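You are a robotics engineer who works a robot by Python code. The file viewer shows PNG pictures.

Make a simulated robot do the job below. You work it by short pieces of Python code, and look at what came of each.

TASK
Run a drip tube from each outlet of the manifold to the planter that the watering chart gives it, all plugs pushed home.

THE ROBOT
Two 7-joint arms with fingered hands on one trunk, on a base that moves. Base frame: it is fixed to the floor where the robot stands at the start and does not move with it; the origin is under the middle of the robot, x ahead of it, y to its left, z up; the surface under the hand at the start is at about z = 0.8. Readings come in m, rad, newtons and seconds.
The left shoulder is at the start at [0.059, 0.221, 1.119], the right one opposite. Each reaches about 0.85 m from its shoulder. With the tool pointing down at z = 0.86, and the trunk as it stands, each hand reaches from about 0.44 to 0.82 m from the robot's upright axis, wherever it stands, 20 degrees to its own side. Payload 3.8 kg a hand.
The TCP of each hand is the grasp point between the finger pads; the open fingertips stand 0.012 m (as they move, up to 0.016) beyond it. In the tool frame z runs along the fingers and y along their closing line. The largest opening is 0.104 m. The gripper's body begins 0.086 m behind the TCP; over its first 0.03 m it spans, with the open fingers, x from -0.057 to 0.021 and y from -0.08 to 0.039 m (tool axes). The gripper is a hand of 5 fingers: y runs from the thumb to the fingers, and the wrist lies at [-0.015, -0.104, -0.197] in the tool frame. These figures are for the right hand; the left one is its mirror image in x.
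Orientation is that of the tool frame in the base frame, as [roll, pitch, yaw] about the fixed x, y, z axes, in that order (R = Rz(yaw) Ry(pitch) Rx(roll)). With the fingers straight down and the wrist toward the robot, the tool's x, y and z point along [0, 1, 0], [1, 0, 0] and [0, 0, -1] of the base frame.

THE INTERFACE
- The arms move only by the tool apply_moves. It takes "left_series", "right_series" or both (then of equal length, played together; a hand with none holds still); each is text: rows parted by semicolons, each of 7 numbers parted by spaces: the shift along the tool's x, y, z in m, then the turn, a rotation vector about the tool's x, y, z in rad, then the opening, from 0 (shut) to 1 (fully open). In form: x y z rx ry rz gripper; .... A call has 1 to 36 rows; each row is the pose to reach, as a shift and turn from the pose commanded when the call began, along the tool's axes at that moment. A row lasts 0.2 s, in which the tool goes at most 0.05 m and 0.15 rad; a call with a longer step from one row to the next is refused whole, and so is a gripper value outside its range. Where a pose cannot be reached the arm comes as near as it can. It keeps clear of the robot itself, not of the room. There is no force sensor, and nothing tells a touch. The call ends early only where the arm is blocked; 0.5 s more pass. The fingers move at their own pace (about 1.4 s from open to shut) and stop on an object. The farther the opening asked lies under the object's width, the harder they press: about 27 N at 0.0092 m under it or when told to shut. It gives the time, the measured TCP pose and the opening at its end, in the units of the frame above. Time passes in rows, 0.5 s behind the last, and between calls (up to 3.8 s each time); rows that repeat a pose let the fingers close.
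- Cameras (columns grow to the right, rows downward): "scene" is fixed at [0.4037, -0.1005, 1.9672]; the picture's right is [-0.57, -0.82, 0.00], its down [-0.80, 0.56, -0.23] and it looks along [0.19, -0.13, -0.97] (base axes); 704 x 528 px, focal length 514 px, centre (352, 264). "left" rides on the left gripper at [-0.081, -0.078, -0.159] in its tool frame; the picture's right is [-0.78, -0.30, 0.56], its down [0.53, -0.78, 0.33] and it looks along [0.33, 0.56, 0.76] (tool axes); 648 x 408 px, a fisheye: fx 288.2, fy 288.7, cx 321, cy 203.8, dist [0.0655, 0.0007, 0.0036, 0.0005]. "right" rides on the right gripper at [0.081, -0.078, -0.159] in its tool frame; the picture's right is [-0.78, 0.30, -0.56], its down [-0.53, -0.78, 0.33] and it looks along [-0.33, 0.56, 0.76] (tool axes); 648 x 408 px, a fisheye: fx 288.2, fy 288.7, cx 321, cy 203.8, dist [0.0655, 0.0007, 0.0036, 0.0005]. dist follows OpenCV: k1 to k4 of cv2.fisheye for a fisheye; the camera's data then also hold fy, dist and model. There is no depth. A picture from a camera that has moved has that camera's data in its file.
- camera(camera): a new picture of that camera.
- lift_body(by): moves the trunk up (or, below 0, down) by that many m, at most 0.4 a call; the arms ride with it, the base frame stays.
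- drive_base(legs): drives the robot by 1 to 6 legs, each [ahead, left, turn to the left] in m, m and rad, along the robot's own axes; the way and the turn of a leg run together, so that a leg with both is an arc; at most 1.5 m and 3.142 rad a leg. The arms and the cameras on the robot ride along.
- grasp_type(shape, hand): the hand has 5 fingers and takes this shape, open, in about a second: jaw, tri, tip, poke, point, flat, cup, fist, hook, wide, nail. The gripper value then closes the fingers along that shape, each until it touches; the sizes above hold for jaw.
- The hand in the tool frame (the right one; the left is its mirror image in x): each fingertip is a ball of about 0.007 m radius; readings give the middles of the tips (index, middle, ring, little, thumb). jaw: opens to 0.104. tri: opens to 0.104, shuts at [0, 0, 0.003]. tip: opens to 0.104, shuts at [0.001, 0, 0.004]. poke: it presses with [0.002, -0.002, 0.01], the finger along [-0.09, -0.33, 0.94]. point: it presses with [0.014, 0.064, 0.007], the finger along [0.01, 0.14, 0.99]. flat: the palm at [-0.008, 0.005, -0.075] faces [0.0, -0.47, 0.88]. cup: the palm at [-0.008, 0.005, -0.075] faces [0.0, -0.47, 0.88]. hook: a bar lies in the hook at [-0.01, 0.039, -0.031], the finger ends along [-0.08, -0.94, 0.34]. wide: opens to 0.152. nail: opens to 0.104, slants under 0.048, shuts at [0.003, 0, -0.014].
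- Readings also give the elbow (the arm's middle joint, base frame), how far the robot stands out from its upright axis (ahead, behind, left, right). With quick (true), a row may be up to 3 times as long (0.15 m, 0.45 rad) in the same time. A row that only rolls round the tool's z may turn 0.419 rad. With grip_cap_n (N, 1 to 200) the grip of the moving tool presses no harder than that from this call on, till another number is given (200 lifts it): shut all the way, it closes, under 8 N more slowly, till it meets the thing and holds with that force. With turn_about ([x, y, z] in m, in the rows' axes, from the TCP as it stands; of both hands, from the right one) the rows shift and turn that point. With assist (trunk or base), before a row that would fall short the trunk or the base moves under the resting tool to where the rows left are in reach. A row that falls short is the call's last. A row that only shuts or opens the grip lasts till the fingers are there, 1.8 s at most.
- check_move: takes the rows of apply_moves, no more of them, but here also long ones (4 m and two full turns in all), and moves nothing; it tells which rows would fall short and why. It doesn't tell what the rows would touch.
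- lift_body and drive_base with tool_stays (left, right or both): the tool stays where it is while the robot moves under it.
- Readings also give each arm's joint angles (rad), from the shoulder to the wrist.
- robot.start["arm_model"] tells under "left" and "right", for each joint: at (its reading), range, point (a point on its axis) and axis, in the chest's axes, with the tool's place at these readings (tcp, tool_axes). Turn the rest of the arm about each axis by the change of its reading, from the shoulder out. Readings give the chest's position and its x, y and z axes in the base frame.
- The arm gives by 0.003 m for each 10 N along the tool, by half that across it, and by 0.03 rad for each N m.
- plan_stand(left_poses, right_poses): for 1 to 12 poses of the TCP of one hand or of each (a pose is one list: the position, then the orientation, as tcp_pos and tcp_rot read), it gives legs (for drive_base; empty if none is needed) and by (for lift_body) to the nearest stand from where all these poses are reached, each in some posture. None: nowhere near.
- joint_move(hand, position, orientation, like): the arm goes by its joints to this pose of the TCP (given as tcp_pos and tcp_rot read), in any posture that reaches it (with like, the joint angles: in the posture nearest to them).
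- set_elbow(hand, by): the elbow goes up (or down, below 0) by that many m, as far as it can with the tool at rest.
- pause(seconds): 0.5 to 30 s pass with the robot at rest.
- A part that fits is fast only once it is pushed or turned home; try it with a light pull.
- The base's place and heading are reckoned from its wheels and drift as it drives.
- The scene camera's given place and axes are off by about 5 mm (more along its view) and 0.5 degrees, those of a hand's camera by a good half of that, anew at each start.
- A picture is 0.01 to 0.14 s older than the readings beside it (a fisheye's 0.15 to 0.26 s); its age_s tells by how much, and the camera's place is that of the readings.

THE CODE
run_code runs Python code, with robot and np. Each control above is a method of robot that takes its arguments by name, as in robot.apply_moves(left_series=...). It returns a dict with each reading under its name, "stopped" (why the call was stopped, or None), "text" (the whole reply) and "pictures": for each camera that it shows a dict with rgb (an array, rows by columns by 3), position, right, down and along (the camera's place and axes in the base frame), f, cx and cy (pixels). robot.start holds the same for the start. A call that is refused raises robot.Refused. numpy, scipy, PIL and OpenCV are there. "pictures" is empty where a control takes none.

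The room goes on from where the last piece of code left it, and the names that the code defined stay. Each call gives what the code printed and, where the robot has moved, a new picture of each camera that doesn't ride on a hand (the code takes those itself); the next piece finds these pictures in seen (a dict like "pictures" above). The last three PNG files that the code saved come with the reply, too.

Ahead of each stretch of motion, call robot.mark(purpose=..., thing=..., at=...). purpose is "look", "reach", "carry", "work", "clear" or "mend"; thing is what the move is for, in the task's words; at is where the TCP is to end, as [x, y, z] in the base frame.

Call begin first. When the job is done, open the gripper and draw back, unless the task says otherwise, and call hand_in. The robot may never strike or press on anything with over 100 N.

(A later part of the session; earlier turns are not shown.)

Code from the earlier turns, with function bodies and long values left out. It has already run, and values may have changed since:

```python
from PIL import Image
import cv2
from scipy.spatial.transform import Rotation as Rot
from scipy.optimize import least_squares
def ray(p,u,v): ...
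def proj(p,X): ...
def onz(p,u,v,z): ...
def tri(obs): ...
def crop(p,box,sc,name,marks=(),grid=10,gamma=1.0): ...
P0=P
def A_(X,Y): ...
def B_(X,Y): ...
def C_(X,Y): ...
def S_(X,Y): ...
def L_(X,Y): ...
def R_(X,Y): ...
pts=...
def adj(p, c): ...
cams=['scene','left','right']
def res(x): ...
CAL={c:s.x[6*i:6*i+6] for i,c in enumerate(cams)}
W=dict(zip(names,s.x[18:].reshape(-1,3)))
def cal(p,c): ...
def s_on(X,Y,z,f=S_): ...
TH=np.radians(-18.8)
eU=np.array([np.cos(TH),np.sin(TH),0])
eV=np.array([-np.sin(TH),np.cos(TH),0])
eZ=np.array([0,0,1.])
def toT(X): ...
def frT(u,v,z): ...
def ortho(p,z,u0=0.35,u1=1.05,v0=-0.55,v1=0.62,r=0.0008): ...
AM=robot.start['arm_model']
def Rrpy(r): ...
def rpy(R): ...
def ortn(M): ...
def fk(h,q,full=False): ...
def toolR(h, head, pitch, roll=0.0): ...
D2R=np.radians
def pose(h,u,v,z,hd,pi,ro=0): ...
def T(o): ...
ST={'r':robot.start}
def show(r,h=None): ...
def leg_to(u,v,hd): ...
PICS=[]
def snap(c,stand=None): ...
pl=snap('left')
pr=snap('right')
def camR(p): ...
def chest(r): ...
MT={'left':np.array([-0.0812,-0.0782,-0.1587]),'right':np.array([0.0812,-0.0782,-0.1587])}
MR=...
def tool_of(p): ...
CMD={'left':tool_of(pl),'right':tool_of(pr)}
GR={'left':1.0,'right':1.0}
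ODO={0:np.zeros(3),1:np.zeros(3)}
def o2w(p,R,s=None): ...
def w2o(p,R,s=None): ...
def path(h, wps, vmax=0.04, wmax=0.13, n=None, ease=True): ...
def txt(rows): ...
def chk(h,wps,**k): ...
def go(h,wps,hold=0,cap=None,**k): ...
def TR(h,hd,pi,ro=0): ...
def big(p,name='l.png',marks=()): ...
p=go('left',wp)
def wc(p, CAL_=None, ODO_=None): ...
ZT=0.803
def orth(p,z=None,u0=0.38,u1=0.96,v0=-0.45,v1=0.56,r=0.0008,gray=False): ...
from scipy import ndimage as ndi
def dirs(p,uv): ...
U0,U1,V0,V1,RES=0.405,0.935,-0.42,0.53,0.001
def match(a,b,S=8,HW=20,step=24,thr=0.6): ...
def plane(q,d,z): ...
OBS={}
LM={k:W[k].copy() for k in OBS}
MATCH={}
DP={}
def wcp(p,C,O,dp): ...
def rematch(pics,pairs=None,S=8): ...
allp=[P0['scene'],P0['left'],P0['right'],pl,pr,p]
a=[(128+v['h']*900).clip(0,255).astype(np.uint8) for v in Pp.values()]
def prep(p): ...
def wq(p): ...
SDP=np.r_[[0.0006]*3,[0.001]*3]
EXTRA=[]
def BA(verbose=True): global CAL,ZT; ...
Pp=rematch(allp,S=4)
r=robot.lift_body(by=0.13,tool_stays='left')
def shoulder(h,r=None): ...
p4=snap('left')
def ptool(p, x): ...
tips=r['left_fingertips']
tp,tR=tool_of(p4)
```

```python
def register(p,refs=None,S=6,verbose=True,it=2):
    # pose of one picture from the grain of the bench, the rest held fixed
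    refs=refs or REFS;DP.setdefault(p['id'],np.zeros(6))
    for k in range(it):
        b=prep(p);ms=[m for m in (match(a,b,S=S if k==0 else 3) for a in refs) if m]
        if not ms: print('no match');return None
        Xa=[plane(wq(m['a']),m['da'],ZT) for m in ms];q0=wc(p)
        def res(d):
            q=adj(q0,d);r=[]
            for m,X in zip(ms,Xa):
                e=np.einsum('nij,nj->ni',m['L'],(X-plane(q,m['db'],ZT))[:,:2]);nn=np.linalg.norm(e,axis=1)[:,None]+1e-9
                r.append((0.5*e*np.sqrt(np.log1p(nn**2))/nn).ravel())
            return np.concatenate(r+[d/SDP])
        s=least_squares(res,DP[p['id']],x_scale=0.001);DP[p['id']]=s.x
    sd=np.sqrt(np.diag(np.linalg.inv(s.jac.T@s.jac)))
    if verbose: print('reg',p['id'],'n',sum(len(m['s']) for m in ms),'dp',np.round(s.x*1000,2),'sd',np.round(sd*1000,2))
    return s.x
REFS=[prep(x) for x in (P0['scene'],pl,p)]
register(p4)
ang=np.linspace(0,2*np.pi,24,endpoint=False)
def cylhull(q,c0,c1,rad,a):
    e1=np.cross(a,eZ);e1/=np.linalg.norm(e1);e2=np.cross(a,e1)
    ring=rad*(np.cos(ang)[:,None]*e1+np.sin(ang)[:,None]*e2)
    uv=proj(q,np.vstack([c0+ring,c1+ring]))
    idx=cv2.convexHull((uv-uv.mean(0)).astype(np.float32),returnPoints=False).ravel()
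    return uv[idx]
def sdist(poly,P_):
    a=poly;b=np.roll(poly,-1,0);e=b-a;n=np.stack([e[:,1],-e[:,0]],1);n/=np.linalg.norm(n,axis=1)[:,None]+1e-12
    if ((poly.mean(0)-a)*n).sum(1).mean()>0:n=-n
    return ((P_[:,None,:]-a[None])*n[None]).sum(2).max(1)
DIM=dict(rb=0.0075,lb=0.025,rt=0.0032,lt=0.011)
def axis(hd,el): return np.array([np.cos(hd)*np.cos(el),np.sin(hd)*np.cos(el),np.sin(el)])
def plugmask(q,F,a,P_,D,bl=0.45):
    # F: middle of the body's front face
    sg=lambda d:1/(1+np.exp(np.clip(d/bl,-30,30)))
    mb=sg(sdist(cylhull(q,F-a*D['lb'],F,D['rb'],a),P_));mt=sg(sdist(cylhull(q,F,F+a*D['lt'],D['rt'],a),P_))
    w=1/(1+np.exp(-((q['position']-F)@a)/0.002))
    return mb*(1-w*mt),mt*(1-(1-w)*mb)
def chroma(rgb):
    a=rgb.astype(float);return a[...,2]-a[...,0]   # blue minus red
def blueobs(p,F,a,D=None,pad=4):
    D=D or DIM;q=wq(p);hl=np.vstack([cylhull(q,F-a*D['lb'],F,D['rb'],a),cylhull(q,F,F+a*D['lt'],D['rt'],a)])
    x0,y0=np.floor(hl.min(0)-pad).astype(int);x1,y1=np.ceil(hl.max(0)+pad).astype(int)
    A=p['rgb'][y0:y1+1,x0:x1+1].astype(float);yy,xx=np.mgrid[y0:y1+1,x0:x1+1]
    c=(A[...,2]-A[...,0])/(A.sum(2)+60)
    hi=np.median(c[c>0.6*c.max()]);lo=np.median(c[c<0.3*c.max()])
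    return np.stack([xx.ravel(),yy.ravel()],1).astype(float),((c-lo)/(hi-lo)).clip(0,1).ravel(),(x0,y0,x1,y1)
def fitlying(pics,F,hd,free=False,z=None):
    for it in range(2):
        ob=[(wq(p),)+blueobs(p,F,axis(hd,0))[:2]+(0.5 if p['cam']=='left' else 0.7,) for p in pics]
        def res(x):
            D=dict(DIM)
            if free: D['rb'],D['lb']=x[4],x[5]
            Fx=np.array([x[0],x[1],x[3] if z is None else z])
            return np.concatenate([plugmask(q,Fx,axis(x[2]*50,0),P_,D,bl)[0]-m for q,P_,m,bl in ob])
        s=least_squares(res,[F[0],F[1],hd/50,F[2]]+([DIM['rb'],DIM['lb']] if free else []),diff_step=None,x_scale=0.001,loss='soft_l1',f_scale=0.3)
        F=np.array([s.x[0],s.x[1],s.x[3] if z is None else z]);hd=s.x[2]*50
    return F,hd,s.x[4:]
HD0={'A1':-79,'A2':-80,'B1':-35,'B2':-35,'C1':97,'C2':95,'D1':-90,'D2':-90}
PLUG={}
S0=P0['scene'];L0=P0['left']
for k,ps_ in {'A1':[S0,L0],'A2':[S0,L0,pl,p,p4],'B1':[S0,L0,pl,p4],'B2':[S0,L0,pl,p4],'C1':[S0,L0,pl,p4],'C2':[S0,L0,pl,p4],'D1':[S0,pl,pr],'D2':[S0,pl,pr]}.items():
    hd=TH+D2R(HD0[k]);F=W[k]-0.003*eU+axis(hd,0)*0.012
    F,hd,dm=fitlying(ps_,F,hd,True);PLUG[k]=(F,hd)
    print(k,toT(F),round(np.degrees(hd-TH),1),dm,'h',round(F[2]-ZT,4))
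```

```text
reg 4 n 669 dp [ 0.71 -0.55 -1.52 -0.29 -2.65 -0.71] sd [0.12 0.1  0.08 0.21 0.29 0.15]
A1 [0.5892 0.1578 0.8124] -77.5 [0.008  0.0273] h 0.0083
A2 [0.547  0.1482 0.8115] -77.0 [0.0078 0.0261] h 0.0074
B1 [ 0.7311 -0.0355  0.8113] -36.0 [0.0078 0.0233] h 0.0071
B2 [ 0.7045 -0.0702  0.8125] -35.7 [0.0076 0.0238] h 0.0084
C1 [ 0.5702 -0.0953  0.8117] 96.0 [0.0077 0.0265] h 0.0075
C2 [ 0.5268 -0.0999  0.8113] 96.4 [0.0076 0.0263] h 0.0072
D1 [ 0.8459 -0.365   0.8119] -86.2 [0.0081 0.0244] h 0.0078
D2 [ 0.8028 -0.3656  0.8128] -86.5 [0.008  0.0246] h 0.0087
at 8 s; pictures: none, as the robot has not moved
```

```python
DIM.update(rb=0.0076,lb=0.025)
def camtool(h):
    q=dict(PICS[0] if h=='left' else PICS[1]);q['position']=MT[h];q['right'],q['down'],q['along']=MR[h].T
    return adj(q,CAL[h])
def onplane(q,u,v,n,d):
    o,w=ray(q,u,v);n=np.array(n,float);return o+w*(d-o@n)/(w@n)
CL=camtool('left')
# axis of the index finger, joint by joint, in the plane from its knuckle to its tip
for uv in [(318.5,223.5),(308,211),(287,190),(272,180),(255,168)]:
    print(uv,[onplane(CL,*uv,[1,0,-s],0).round(4) for s in (0.1,0.15,0.2)])
for uv in [(290,243),(277,222)]: print('middle',onplane(CL,*uv,[1,0,0],0.009))
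for uv in [(340,287),(335,293),(308,300),(280,290)]: print('thumb',[onplane(CL,*uv,[1,0,0],x).round(4) for x in (0,-0.004,-0.008)])
PINCH=np.array([0,0,0.0035])
def grasp_pose(h,F,hd,pitch=20,roll=0,back=0.014,dz=0.0):
    a=axis(hd,0);R=toolR(h,hd,D2R(pitch),D2R(roll));c=F-a*back;c[2]=ZT+0.0076+dz
    return c-R@PINCH,R
def ok(h,wps,**k):
    rows,_=path(h,wps,**k);r=robot.check_move(**{h+'_series':txt(rows)});t=r['text'].split('\n')[0]
    if 'every row is in reach' not in t: print('NOT OK',t)
    return 'every row is in reach' in t
g,Rg=grasp_pose('left',*PLUG['A1'],roll=-6)
print(toT(g),ok('left',[(g+[0,0,0.06]-0.018*eU,Rg),(g+[0,0,0.03]-0.006*eU,Rg),(g,Rg)]))
```

```text
(318.5, 223.5) [array([0.0007, 0.0265, 0.0066]), array([0.0011, 0.0272, 0.0076]), array([0.0018, 0.028 , 0.0089])]
(308, 211) [array([-0.0005,  0.0329, -0.0054]), array([-0.0009,  0.0323, -0.0062]), array([-0.0014,  0.0316, -0.0071])]
(287, 190) [array([-0.003 ,  0.0396, -0.0296]), array([-0.0049,  0.0366, -0.033 ]), array([-0.0074,  0.0327, -0.0372])]
(272, 180) [array([-0.0047,  0.0384, -0.0468]), array([-0.0077,  0.0336, -0.0514]), array([-0.0114,  0.0278, -0.0569])]
(255, 168) [array([-0.0064,  0.0378, -0.0637]), array([-0.0103,  0.0314, -0.0689]), array([-0.015 ,  0.0239, -0.0751])]
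middle [ 0.009   0.0055 -0.0253]
middle [ 0.009   0.0192 -0.0333]
thumb [array([ 0.    , -0.0262,  0.0034]), array([-0.004 , -0.029 , -0.0047]), array([-0.008 , -0.0317, -0.0129])]
thumb [array([ 0.    , -0.0314, -0.006 ]), array([-0.004 , -0.0339, -0.0137]), array([-0.008 , -0.0364, -0.0214])]
thumb [array([ 0.    , -0.0384, -0.0376]), array([-0.004 , -0.0405, -0.0438]), array([-0.008 , -0.0427, -0.0499])]
thumb [array([ 0.    , -0.0349, -0.0585]), array([-0.004 , -0.0373, -0.0636]), array([-0.008 , -0.0396, -0.0687])]
[0.5856 0.1725 0.815 ] True
at 8 s; pictures: scene
```

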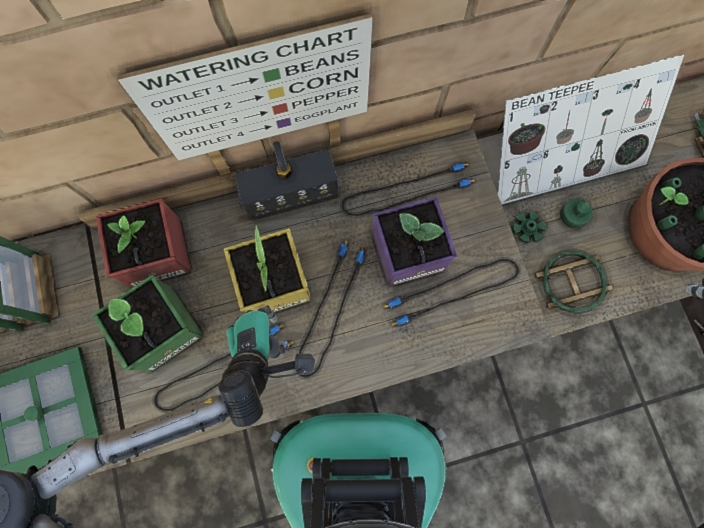

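```python
def mv(h,wps,hold=0,cap=None,**k):
    if not ok(h,wps,**k): raise RuntimeError('not in reach, nothing moved')
    return go(h,wps,hold=hold,cap=cap,**k)
GR['left']=0.37
g,Rg=grasp_pose('left',*PLUG['A1'],roll=-6);g=g-0.002*eU
p5=mv('left',[(g+[0,0,0.10]-0.018*eU-0.005*eV,Rg,0.27),(g+[0,0,0.025]-0.005*eU,Rg,0.27)],vmax=0.035)
register(p5)
big(p5)
```

```text
pic 5 rows 6 t 10.5 stopped None tcpT [0.5787 0.1742 0.84  ] err(tool,mm) [ 1.53  0.44 -0.47] mrad [ 1.  -0.5  3.3] gap 0.0278
  q [1.103, 1.089, -1.845, 2.096, 0.009, -1.059, 2.241] elbowT [0.3868 0.5136 1.1697] chest [0.1269, 0.068, 1.2595] tips [-0.0004, 0.0211, 0.0036] [0.0008, -0.0217, 0.0029]
reg 5 n 147 dp [ 0.16 -2.25 -0.51  0.85  0.11 -0.7 ] sd [0.23 0.18 0.21 0.57 0.73 0.48]
at 10 s; pictures: scene, l.png
```

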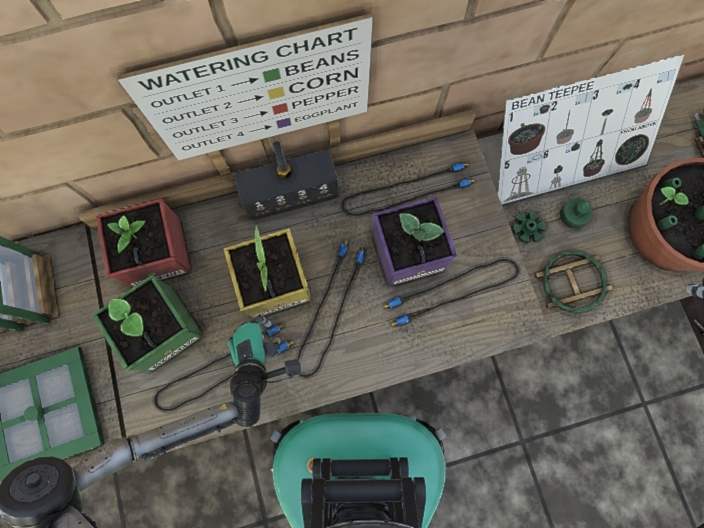

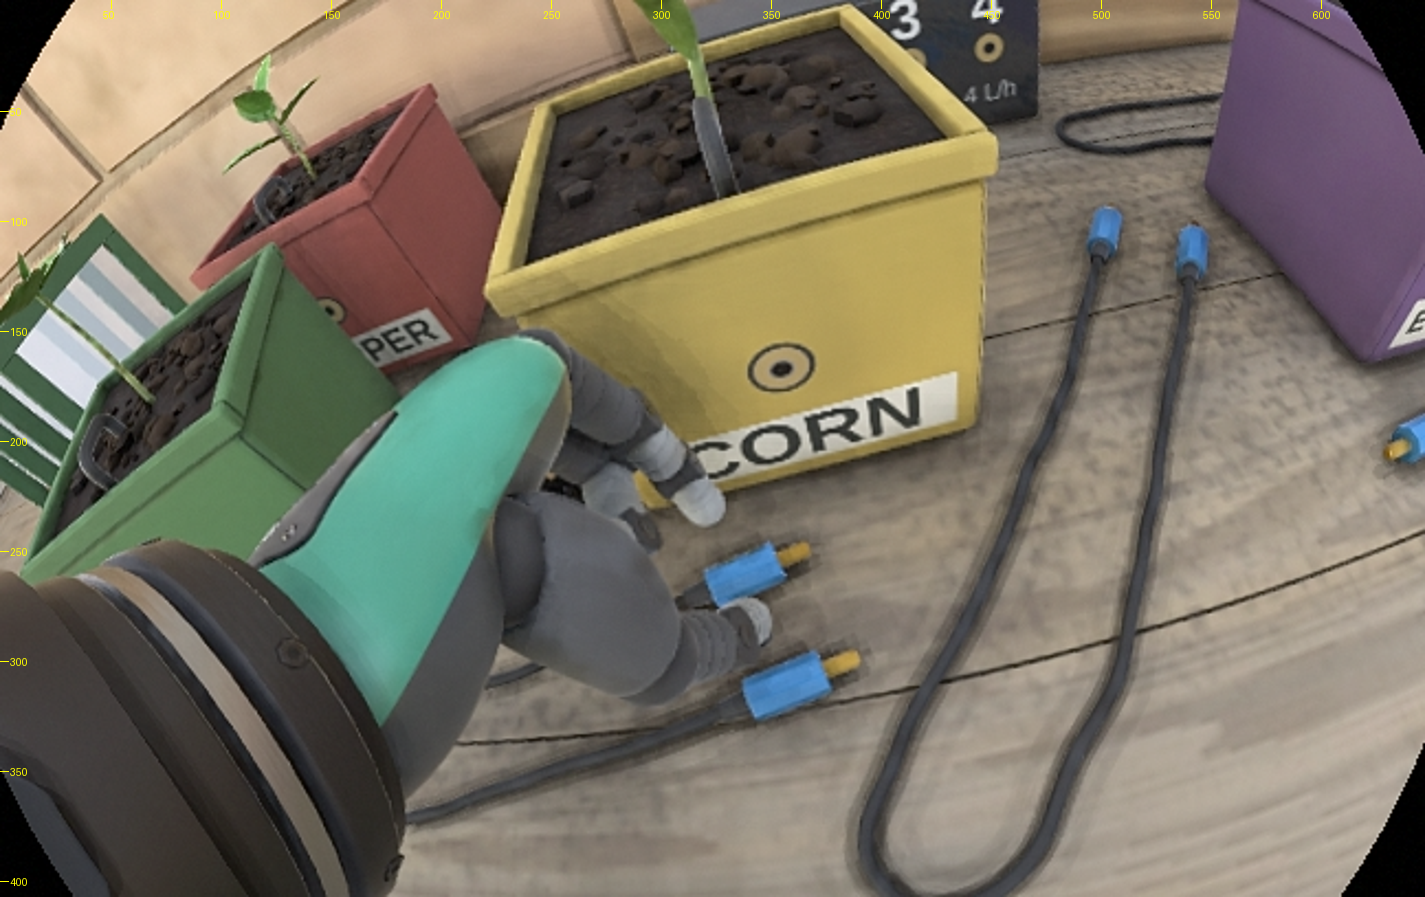

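```python
p6=snap('left');register(p6);print(p6['position']-p5['position'], wq(p6)['position']-wq(p5)['position'])
crop(p6,(290,205,410,340),9,'b.png',grid=10,gamma=0.9)
crop(p6,(320,135,390,195),14,'c.png',grid=10,gamma=0.9)
crop(p6,(125,115,185,165),14,'a.png',grid=10,gamma=0.8)
```

```text
reg 6 n 147 dp [ 0.16 -2.25 -0.49  0.88  0.13 -0.68] sd [0.23 0.18 0.21 0.57 0.73 0.48]
[0. 0. 0.] [ 0. -0. -0.]
at 10 s; pictures: b.png, c.png, a.png
```

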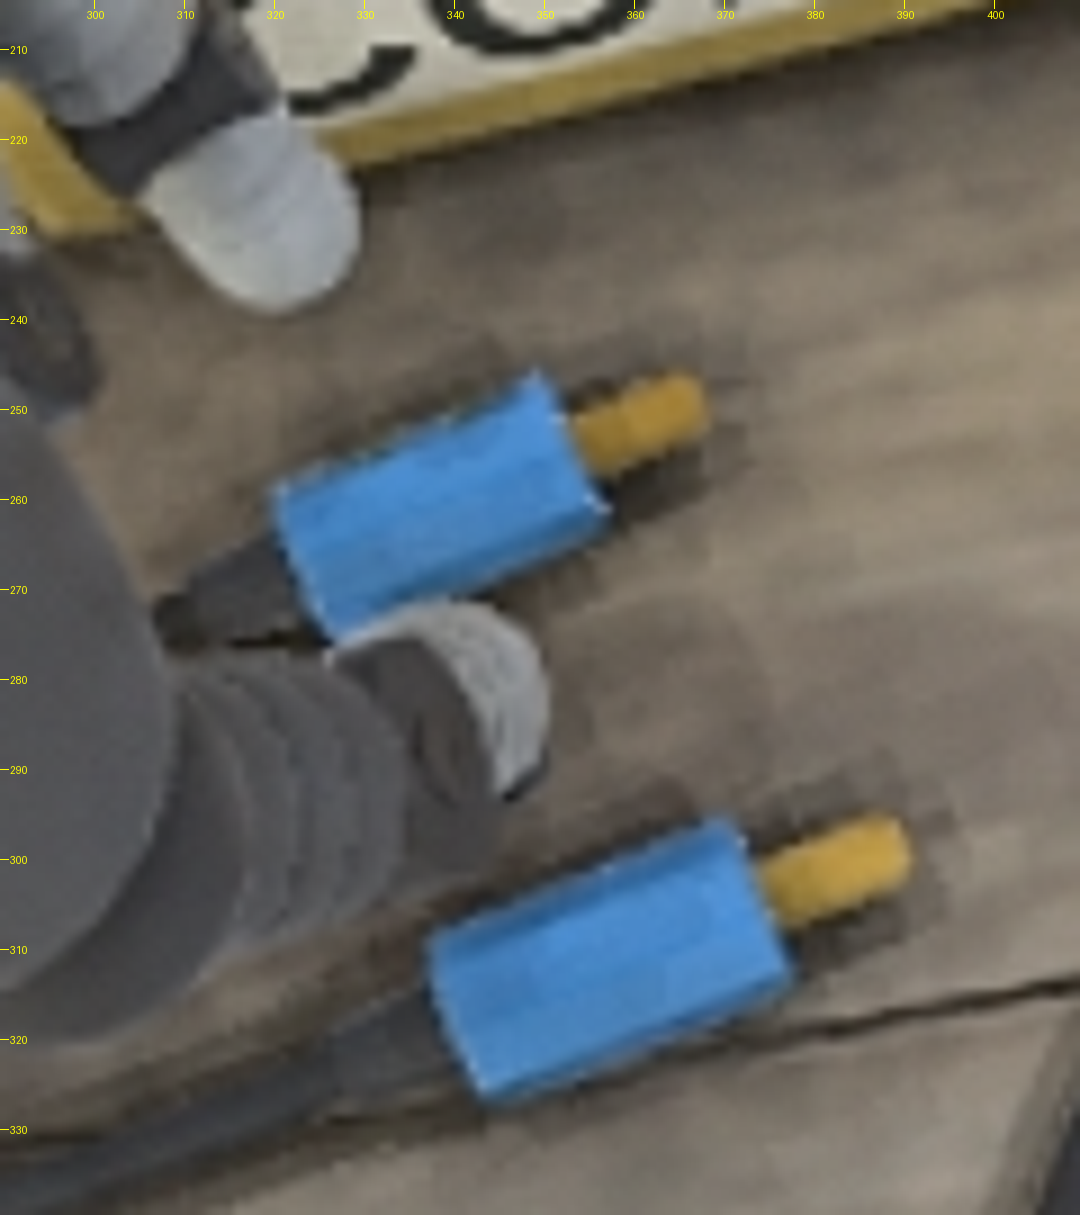

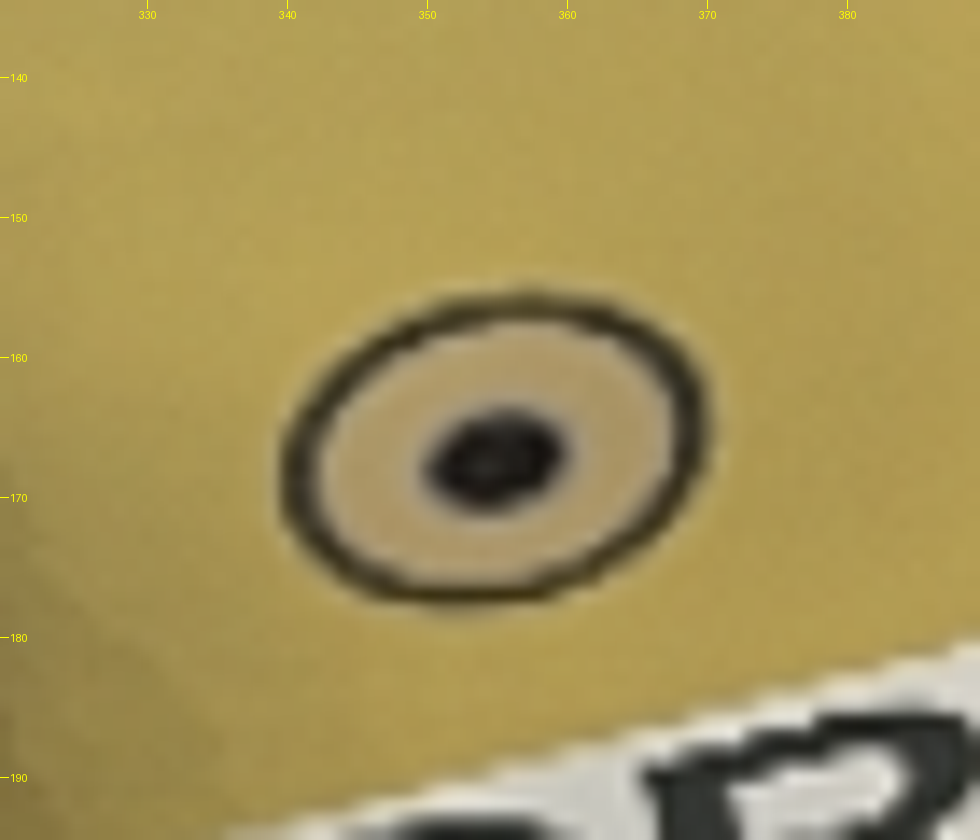

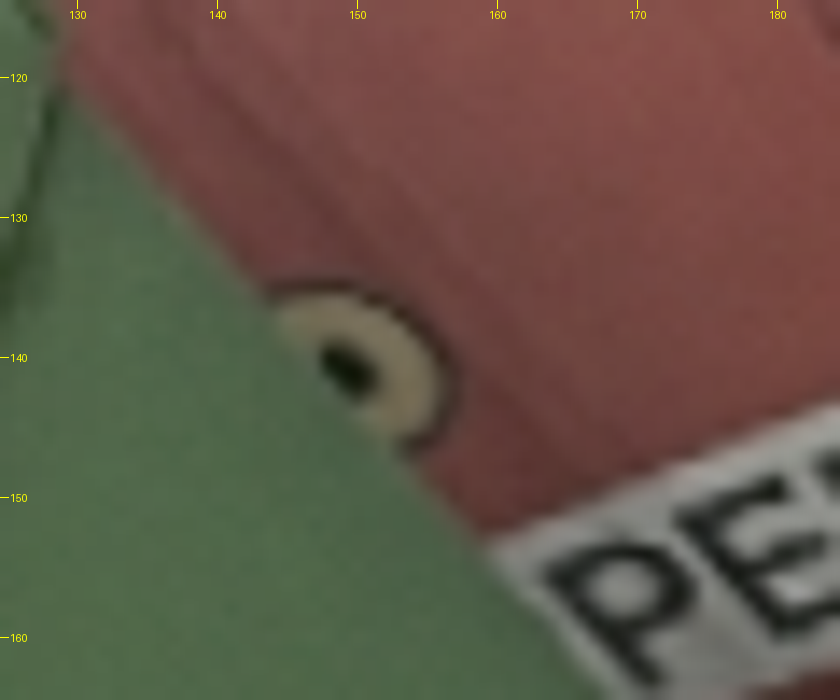

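```python
SYAW={'s1':0,'s2':0,'s3':0,'s4':0,'corn':2.0,'egg':-0.5,'beans':20.3,'pepper':0.2}
def ringfind(p,X,yawT,R=0.0105,S=0.004,res=0.0002,ret=False):
    q=wq(p);n=axis(TH+D2R(yawT),0);e1=np.cross(eZ,n)
    N=int((R+S)/res)+2;t=np.arange(-N,N+1)*res
    G=X-t[None,:,None]*e1-t[:,None,None]*eZ
    uv=proj(q,G).astype(np.float32);im=cv2.remap(p['rgb'].astype(np.float32),uv[...,0],uv[...,1],cv2.INTER_CUBIC)
    g=cv2.GaussianBlur(im.mean(2),(0,0),1.5)
    k=int(R/res);yy,xx=np.mgrid[-k:k+1,-k:k+1];rr=np.hypot(xx,yy)*res
    T_=np.where(rr<0.0035,0,np.where(rr<0.0083,1,0.15)).astype(np.float32);T_=cv2.GaussianBlur(T_,(0,0),3);M=(rr<R-0.0005).astype(np.float32)
    c=cv2.matchTemplate(g,T_,cv2.TM_CCOEFF_NORMED,mask=M);j,i=np.unravel_index(c.argmax(),c.shape)
    if not(0<j<c.shape[0]-1 and 0<i<c.shape[1]-1): return None
    di=0.5*(c[j,i-1]-c[j,i+1])/(c[j,i-1]-2*c[j,i]+c[j,i+1]);dj=0.5*(c[j-1,i]-c[j+1,i])/(c[j-1,i]-2*c[j,i]+c[j+1,i])
    Y=X-(i+di+k-N)*res*e1-(j+dj+k-N)*res*eZ
    return (proj(q,Y),float(c[j,i]),Y)+((im,) if ret else ())
vis={'L0':['s1','s2','s3','s4','corn','egg','beans'],'R0':['s1','s2','s3','s4','corn','egg'],0:['s4','egg','beans'],1:['egg'],3:['s3','s4','corn','egg'],4:['s3','s4','corn','egg'],6:['s4','corn']}
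PID={x['id']:x for x in PICS+list(P0.values())}
for k in OBS: OBS[k]=[(o[0],o[1],o[2],0.6) for o in OBS[k] if o[0]['cam']=='scene']
tiles=[]
for i,ks in vis.items():
    for k in ks:
        f_=ringfind(PID[i],LM[k],SYAW[k],ret=True)
        if f_ is None: print(i,k,None);continue
        print(i,k,f_[0].round(1),round(f_[1],2),np.round(toT(f_[2]-LM[k])*1000,1));tiles.append(f_[3].clip(0,255).astype(np.uint8))
        if f_[1]>0.5: OBS[k].append((PID[i],f_[0][0],f_[0][1],0.2))
while len(tiles)%10: tiles.append(tiles[0]*0)
Image.fromarray(np.vstack([np.hstack(tiles[i:i+10]) for i in range(0,len(tiles),10)])).save('a.png')
TIPOBS=[('left',[-0.0003,0.0258,0.0038],(318.5,223.5)),('left',[-0.0003,0.0214,0.0038],(320.2,229.7))]
def tipres(C,z,O,Lm,Q):
    r=[]
    for h,x,uv in TIPOBS:
        q=dict(PICS[0] if h=='left' else PICS[1]);q['position']=MT[h];q['right'],q['down'],q['along']=MR[h].T
        r.append((proj(adj(q,C[h]),np.array(x))-uv)/1.5)
    return np.concatenate(r)
EXTRA[:]=[tipres];SDP=np.r_[[0.0008]*3,[0.0015]*3]
rematch([S0,L0,pl,p,p4,p6],pairs=[('S0',4),(0,4),(3,4),('S0',6),(0,6),(3,6),(4,6),('L0',6)],S=4);BA()
REFS=[prep(x) for x in (S0,pl,p4,p6)]
for k,ps_ in {'A1':[S0,L0,p6],'A2':[S0,L0,pl,p,p4,p6]}.items():
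    F,hd,dm=fitlying(ps_,*PLUG[k],True);PLUG[k]=(F,hd);print(k,toT(F),round(np.degrees(hd-TH),1),dm,'h',round(F[2]-ZT,4))
def tool_vis(p):
    # tool pose in the world, from the registered picture
    q=wq(p);c=camtool(p['cam']);R=camR(q)@camR(c).T;return q['position']-R@c['position'],R
print(toT(tool_vis(p6)[0]),toT(o2w(*CMD['left'])[0]),Rot.from_matrix(o2w(*CMD['left'])[1].T@tool_vis(p6)[1]).as_rotvec())
```

```text
L0 s1 [396.3  90. ] 0.93 [ 0.   0.2 -0.6]
L0 s2 [417.2  81.4] 0.92 [-0.  -0.3 -0.7]
L0 s3 [438.8  73. ] 0.93 [ 0.  -0.1 -0.9]
L0 s4 [460.7  64.6] 0.93 [-0.  -0.4 -0.3]
L0 corn [408.3 180.3] 0.72 [-0.   0.2 -0.3]
L0 egg [589.4 134.7] 0.87 [-0.  -0.5 -1. ]
L0 beans [297.5 227.7] 0.76 [ 0.1 -0.4 -0.2]
R0 s1 [209.8  26.4] 0.78 [ 0.   0.1 -0.2]
R0 s2 [222.2  40.5] 0.86 [-0.  -0.2 -0.7]
R0 s3 [235.4  55.4] 0.89 [-0.   0.2 -0.6]
R0 s4 [249.   70.9] 0.9 [ 0.  -0.2 -0.2]
R0 corn [113.3  46.7] 0.37 [ 0.  -0.2 -0. ]
R0 egg [206.8 180.9] 0.7 [-0.  -0.1 -0.5]
0 s4 [327.8 182.2] 0.92 [ 0.  -0.6 -0.5]
0 egg [465.4 197.6] 0.8 [-0.  -0.1 -0.6]
0 beans [254.1 397.7] 0.84 [ 0.2 -0.6  0.2]
1 egg [106.2  91.7] 0.84 [-0.  -0.2 -0.5]
3 s3 [374.   88.4] 0.93 [ 0.  -0.3 -0.6]
3 s4 [400.7  76.6] 0.93 [-0.  -0.7 -0.2]
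3 corn [353.5 231.5] 0.87 [ 0.  -0.  -0.4]
3 egg [581.4 139.5] 0.86 [-0.  -1.  -0.9]
4 s3 [373.2  88.2] 0.92 [-0.  -0.3 -0.7]
4 s4 [399.9  76.4] 0.92 [-0.  -0.7 -0.3]
4 corn [352.7 231.4] 0.88 [-0.   0.  -0.3]
4 egg [580.9 138.7] 0.85 [-0. -1. -1.]
6 s4 [449.4  21.3] 0.92 [ 0.  -0.7  0. ]
6 corn [355.  167.3] 0.88 [-0.   0.2 -0.6]
('S0', 4) 213 [-0.   -0.02  0.92] | (0, 4) 201 [0.   0.02 0.94] | (3, 4) 255 [-0.    0.    0.98] | ('S0', 6) 48 [ 0.03 -0.04  0.88] | (0, 6) 45 [-0.15  0.02  0.91] | (3, 6) 55 [0.02 0.06 0.92] | (4, 6) 56 [0.04 0.05 0.93] | ('L0', 6) 55 [ 0.11 -0.04  0.91] | 
cost 278.2 n 8374 ZT 0.80099 +- 2.05
scene [-3.97 -1.74  0.14  1.15  1.14 -1.24] +- [1.78 1.45 2.34 0.98 1.23 2.42]
left [-0.63  1.17 -3.87 -1.91 -1.3  -1.78] +- [0.71 0.7  2.   1.17 1.21 1.9 ]
right [-0.04 -0.71  5.1  -2.06 -2.16  1.81] +- [1.52 1.24 1.74 1.67 1.31 2.  ]
ODO {1: array([-3.43, -1.64, -4.81])}
DP {'R0': [-0.2, -0.2, 0.7, -0.3, 0.5, -0.4], 0: [-0.4, -0.0, -0.4, -0.1, 1.4, 0.5], 1: [0.2, 0.2, -0.3, 0.2, -0.6, 0.5], 3: [-0.3, 0.8, 0.7, -0.6, 0.9, -0.3], 4: [0.4, 0.2, -1.0, -0.3, -2.0, -0.4], 6: [0.2, -1.2, 0.6, 0.1, -0.2, -0.0]}
s1 [0.8593 0.1285 0.8558] [('S0', 0.41), ('L0', 0.08), ('R0', 0.03)]
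s2 [0.8594 0.0786 0.8558] [('S0', 0.29), ('L0', 0.04), ('R0', 0.08)]
s3 [0.8592 0.0284 0.8558] [('S0', 0.35), ('L0', 0.06), ('R0', 0.04), (3, 0.03), (4, 0.03)]
s4 [ 0.8594 -0.0216  0.8558] [('S0', 0.33), ('L0', 0.06), ('R0', 0.08), (0, 0.08), (3, 0.04), (4, 0.05), (6, 0.07)]
corn [0.6298 0.142  0.8638] [('S0', 0.08), ('L0', 0.07), (3, 0.09), (4, 0.06), (6, 0.08)]
egg [ 0.6146 -0.1767  0.8638] [('S0', 0.34), ('L0', 0.08), ('R0', 0.1), (0, 0.15), (1, 0.08), (3, 0.08), (4, 0.08)]
beans [0.5968 0.3926 0.8638] [('S0', 0.49), ('L0', 0.03), (0, 0.05)]
A1 [0.5925 0.1594 0.8069] -76.9 [0.0073 0.0269] h 0.0059
A2 [0.5491 0.1493 0.8085] -77.1 [0.0076 0.0262] h 0.0075
[0.5806 0.1741 0.8402] [0.5792 0.1728 0.84  ] [ 0.0008 -0.0004  0.0032]
at 10 s; pictures: a.png
```

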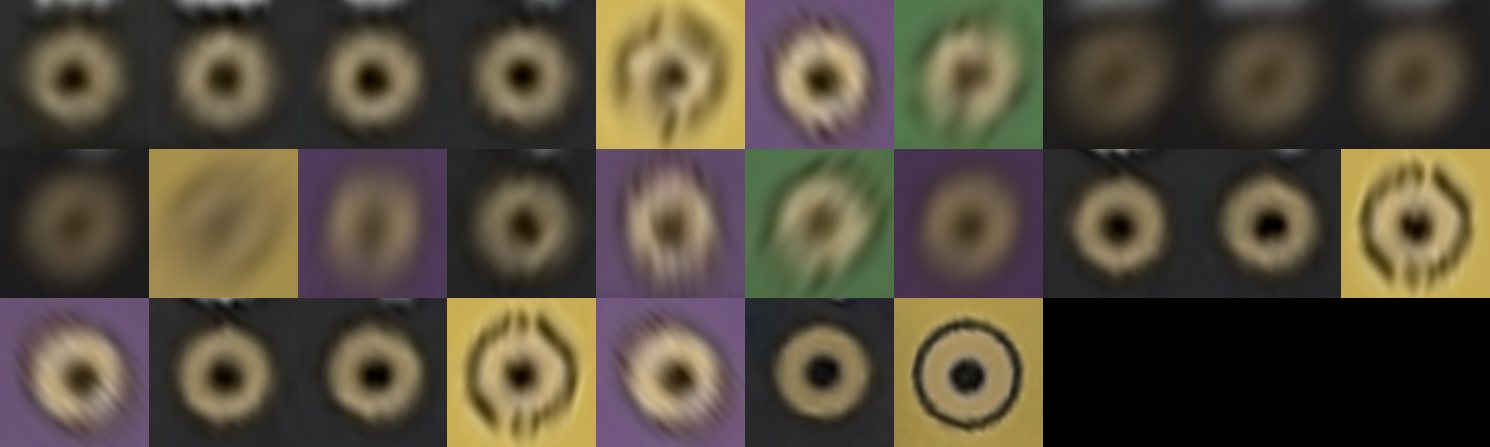

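```python
HP=0.0074
def sync(p): CMD[p['cam']]=w2o(*tool_vis(p))
F,hd,_=fitlying([p6],*PLUG['A1'],z=ZT+HP);PLUG['A1']=(F,hd);print(toT(F),np.degrees(hd-TH))
sync(p6)
g,Rg=grasp_pose('left',F,hd,roll=-6,dz=0.002);g=g-0.002*eU
def pinch(h,g,Rg,pre=(),op=None,sink=0.0007,cap=None,vmax=0.012):
    wps=list(pre)+[(g,Rg,op)]
    assert ok(h,wps,vmax=vmax)
    rows,(P_,R_)=path(h,wps,vmax=vmax)
    rows.append(rows[-1].copy())
    last=rows[-1].copy();last[6]=0.0;rows.append(last);rows.append(last)
    kw={h+'_series':txt(rows)}
    if cap: kw['grip_cap_n']=cap
    r=robot.apply_moves(**kw);ST['r']=r;CMD[h]=(P_[-1],R_[-1]);GR[h]=0.0
    p=snap(h);p['read']=r;p['cmd']=CMD[h]
    print(f"pic {p['id']} t {r['t']} stopped {r['stopped']} gap {r[h+'_finger_gap']} tips {r[h+'_fingertips'][0]} {r[h+'_fingertips'][4]}",[l for l in r['text'].split('\n') if l.split(':')[0] not in r])
    return p
def where(p,S=6):
    register(p,S=S);tp,tR=tool_vis(p);cp,cR=o2w(*CMD[p['cam']])
    print('  seen tcpT',toT(tp),'off cmd (T,mm)',np.round(toT(tp-cp)*1000,2),'mrad(tool)',np.round(Rot.from_matrix(cR.T@tR).as_rotvec()*1000,1))
p7=pinch('left',g,Rg);where(p7)
crop(p7,(290,205,400,300),11,'b.png',grid=10,gamma=0.9);big(p7)
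```

```text
[0.5915 0.1597 0.8084] -77.14479742371002
pic 7 t 13.0 stopped None gap 0.0078 tips [-0.0012, 0.0093, 0.0033] [-0.0005, -0.0045, 0.0003] []
reg 7 n 214 dp [-0.62 -0.34  0.59 -1.92 -0.95 -0.37] sd [0.19 0.15 0.17 0.5  0.66 0.39]
  seen tcpT [0.5855 0.1734 0.8166] off cmd (T,mm) [-0.25 -1.06  2.75] mrad(tool) [-1.4 -0.1  0.9]
at 13 s; pictures: scene, b.png, l.png
```

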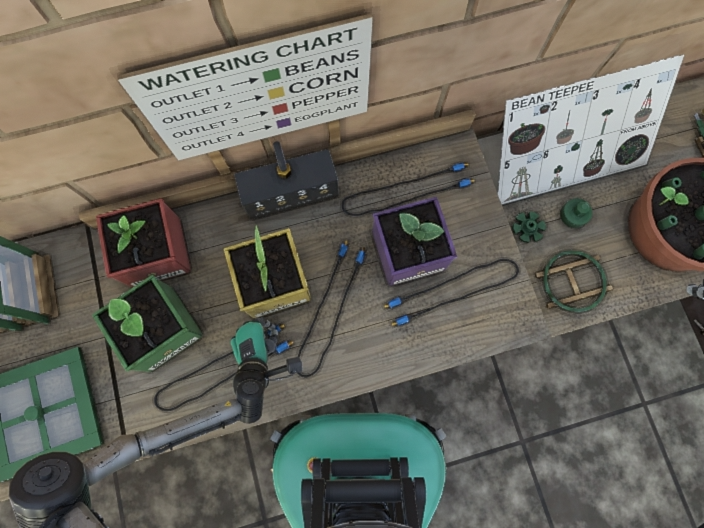

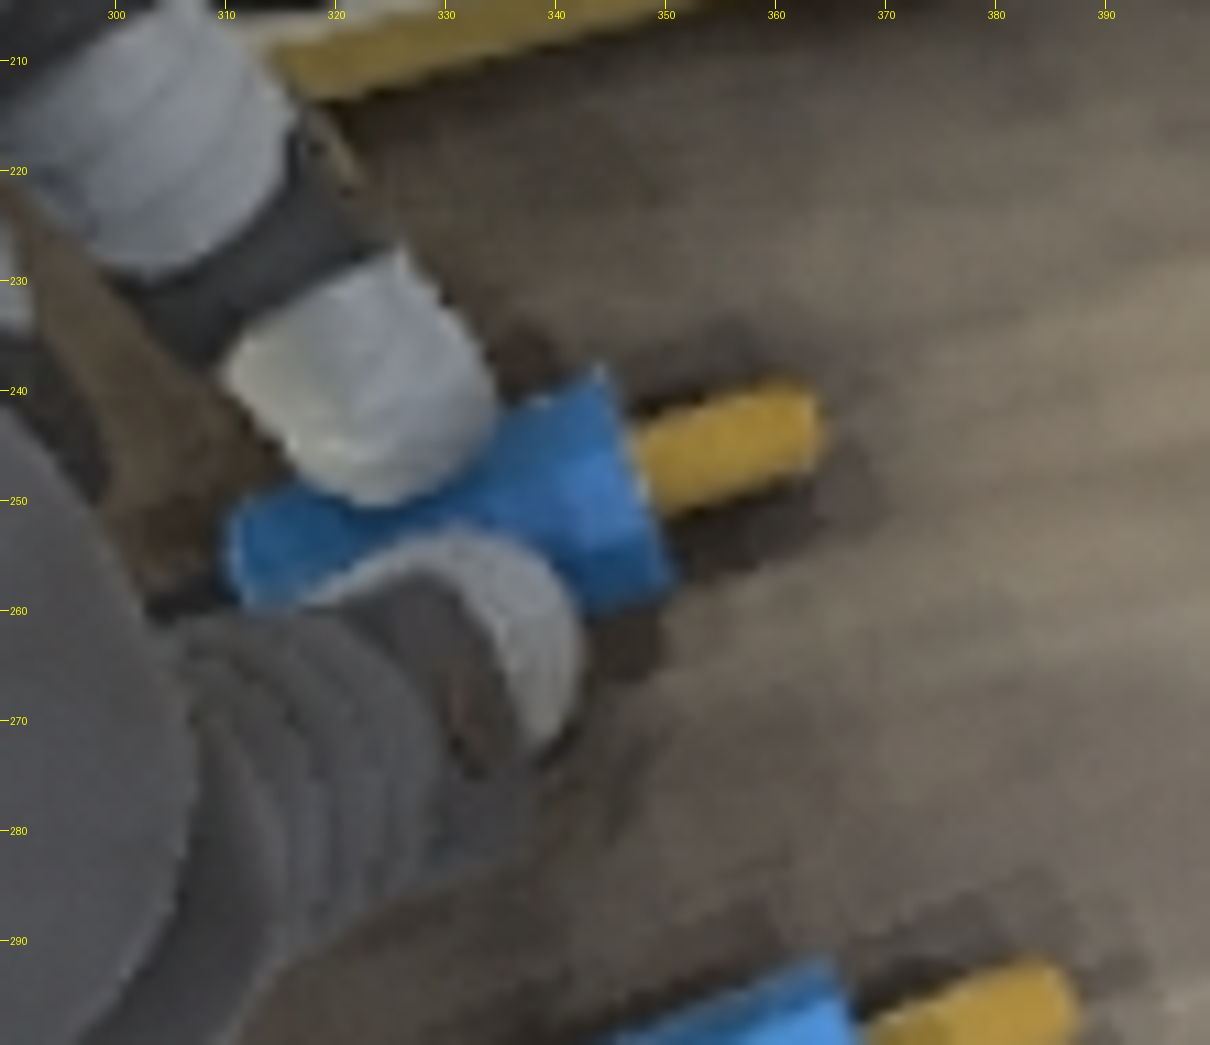

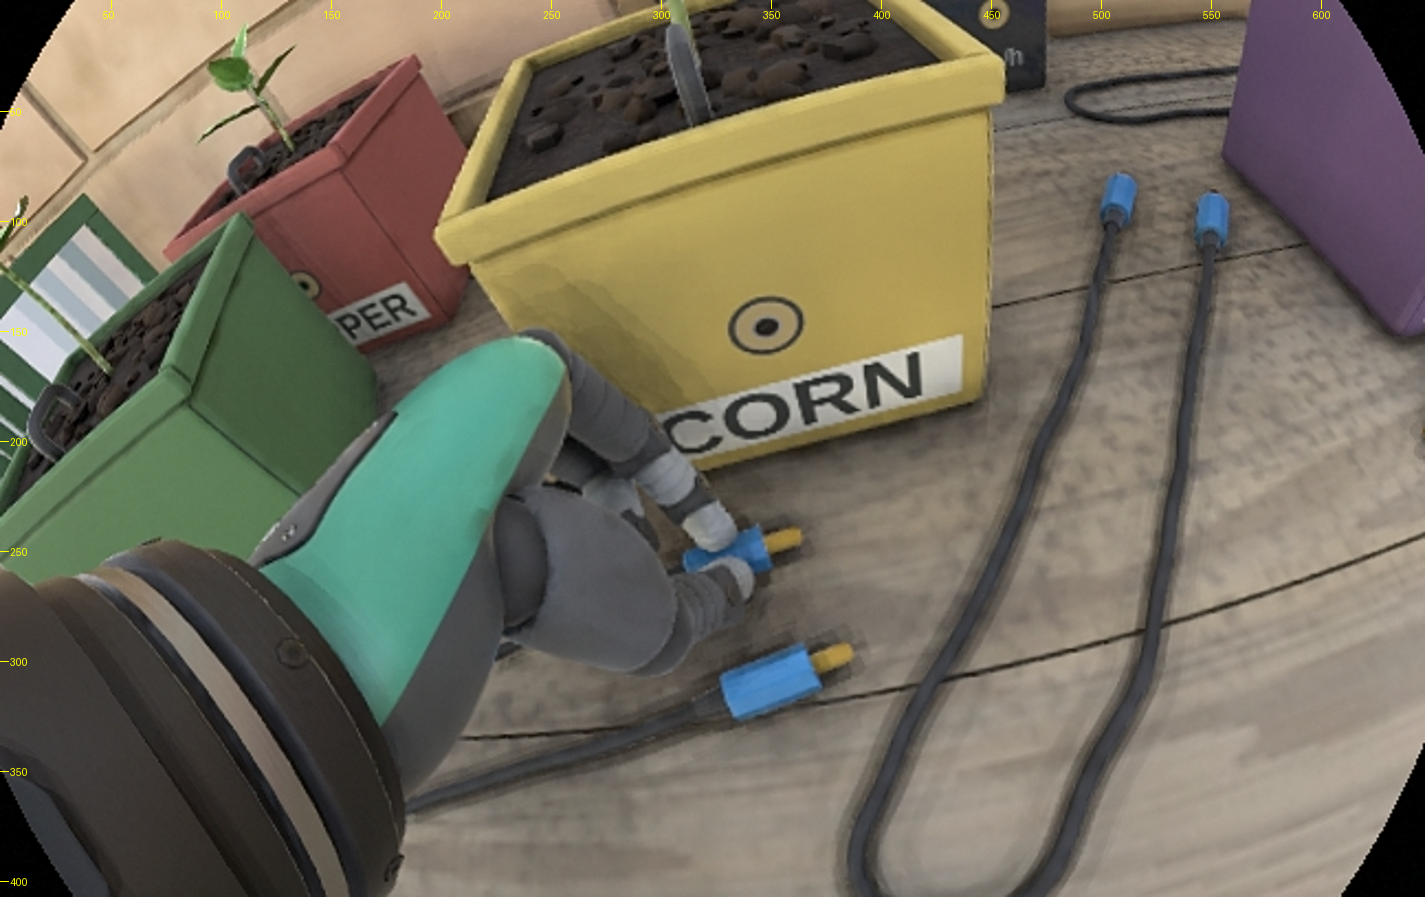

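```python
print(robot.check_move(left_series='0 0 0 0 0 0 0')['text'])
r=ST['r'];print(r['left_tcp_pos'],tool_of(p7)[0],CMD['left'][0],r['left_fingertips'])
ims=[crop(p7,(320,285,395,335),9,None,gamma=0.9),crop(p6,(615,180,648,222),11,None,gamma=0.9),crop(p7,(495,70,565,120),9,None,gamma=0.9),crop(p4,(525,190,590,250),8,None,gamma=0.9)]
o=Image.new('RGB',(1400,960));o.paste(ims[0],(0,0));o.paste(ims[1],(700,0));o.paste(ims[2],(0,470));o.paste(ims[3],(700,470));o.save('a.png')
CL=camtool('left')
for uv in [(324,240.3),(331,263)]: print(onplane(CL,*uv,[1,0,0],-0.0005),onplane(CL,*uv,[0,0,1],0.003))
```

```text
every row is in reach
left fingertips at the last pose, as now bent (base frame): [[0.621, -0.023, 0.813], [0.607, 0.006, 0.859], [0.605, 0.024, 0.861], [0.605, 0.037, 0.862], [0.608, -0.021, 0.815]]
[0.6131, -0.0209, 0.8177] [ 0.6131 -0.0207  0.8168] [ 0.6142 -0.019   0.8139] [[-0.0012, 0.0093, 0.0033], [0.009, -0.0026, -0.0514], [0.0254, -0.0068, -0.0583], [0.036, -0.0081, -0.0648], [-0.0005, -0.0045, 0.0003]]
[-0.0005  0.0114  0.0037] [-0.0008  0.011   0.003 ]
[-0.0005 -0.0073  0.0021] [-0.0001 -0.0069  0.003 ]
at 13 s; pictures: scene, a.png
```

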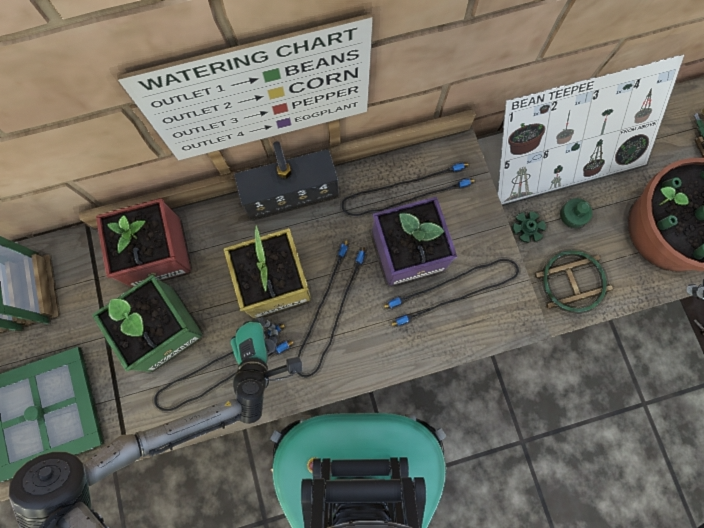

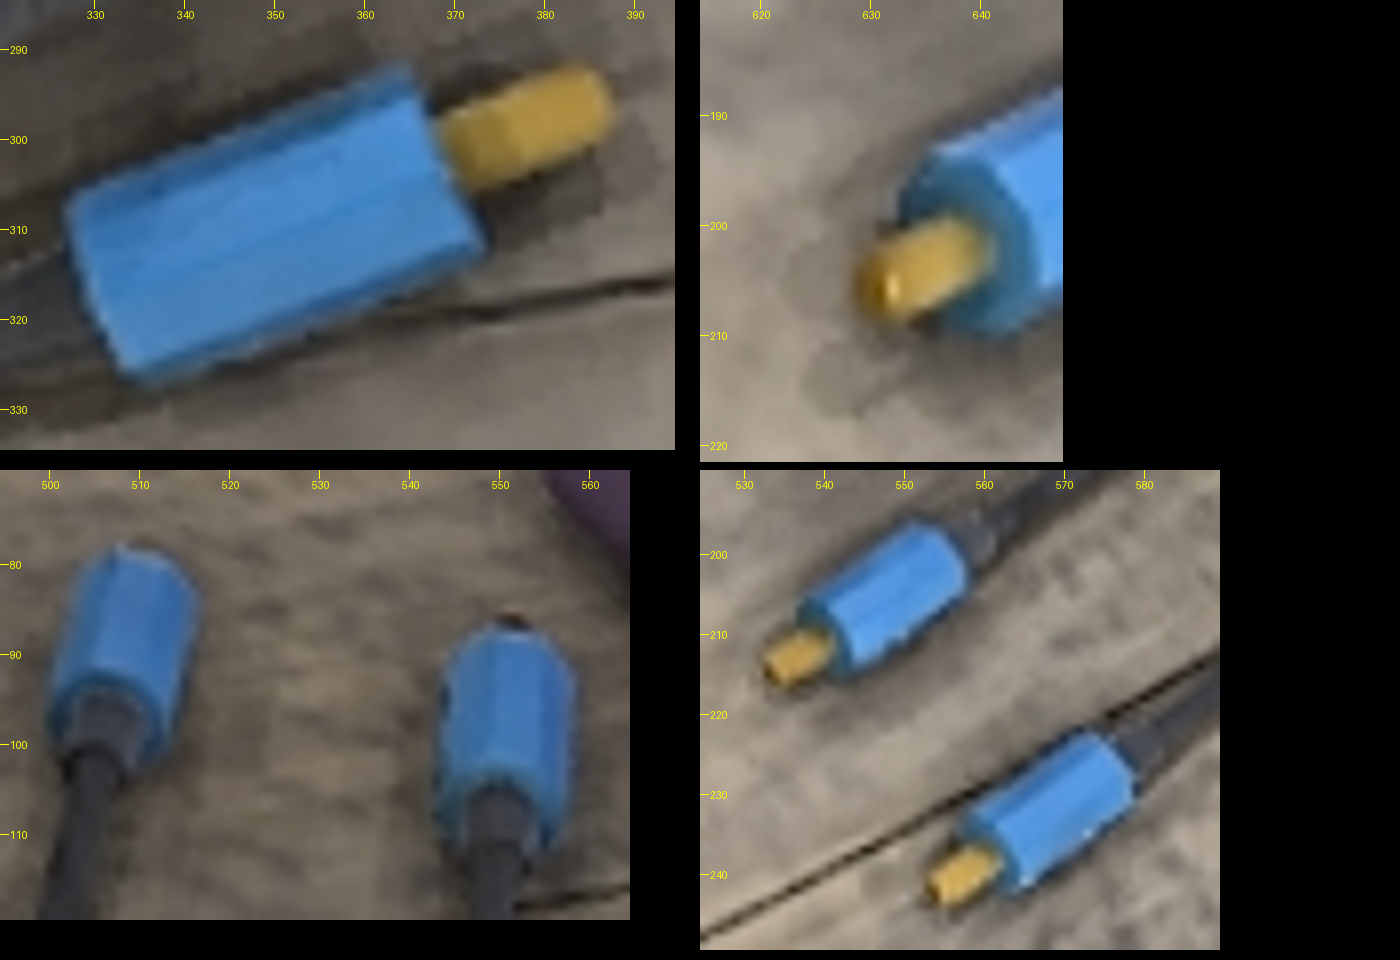

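```python
HP=0.0070
F,hd=PLUG['A1']
g2,Rg2=grasp_pose('left',F,hd,roll=-3,dz=-0.001);g2=g2-0.001*eU
robot.mark(purpose='mend',thing='plug of the tube for the beans',at=[float(x) for x in g2])
cp,cR=o2w(*CMD['left'])
rows,(P_,R_)=path('left',[(g2,Rg2,0.25)],n=3)
for r_ in rows: r_[6]=0.25
rows=[np.r_[np.zeros(6),0.25]]+rows
r=robot.apply_moves(left_series=txt(rows));ST['r']=r;CMD['left']=(P_[-1],R_[-1]);GR['left']=0.25
p8=snap('left');p8['read']=r;print(r['stopped'],r['left_tcp_pos'],r['left_finger_gap'],r['left_fingertips']);where(p8);print(toT(g2))
crop(p8,(290,205,400,300),11,'b.png',grid=10,gamma=0.8)
```

```text
None [0.6139, -0.0212, 0.814] 0.0263 [[-0.0001, 0.0202, 0.004], [0.0083, -0.004, -0.0472], [0.025, -0.0073, -0.0561], [0.0372, -0.0083, -0.0631], [0.0003, -0.0213, 0.003]]
reg 8 n 146 dp [-0.13  0.08 -1.95  3.62  2.26  1.5 ] sd [0.28 0.31 0.24 1.28 1.1  0.71]
  seen tcpT [0.5855 0.1734 0.8153] off cmd (T,mm) [-1.44 -1.05  4.46] mrad(tool) [-2.  -3.4 -1.8]
[0.5869 0.1745 0.8109]
at 15 s; pictures: scene, b.png
```

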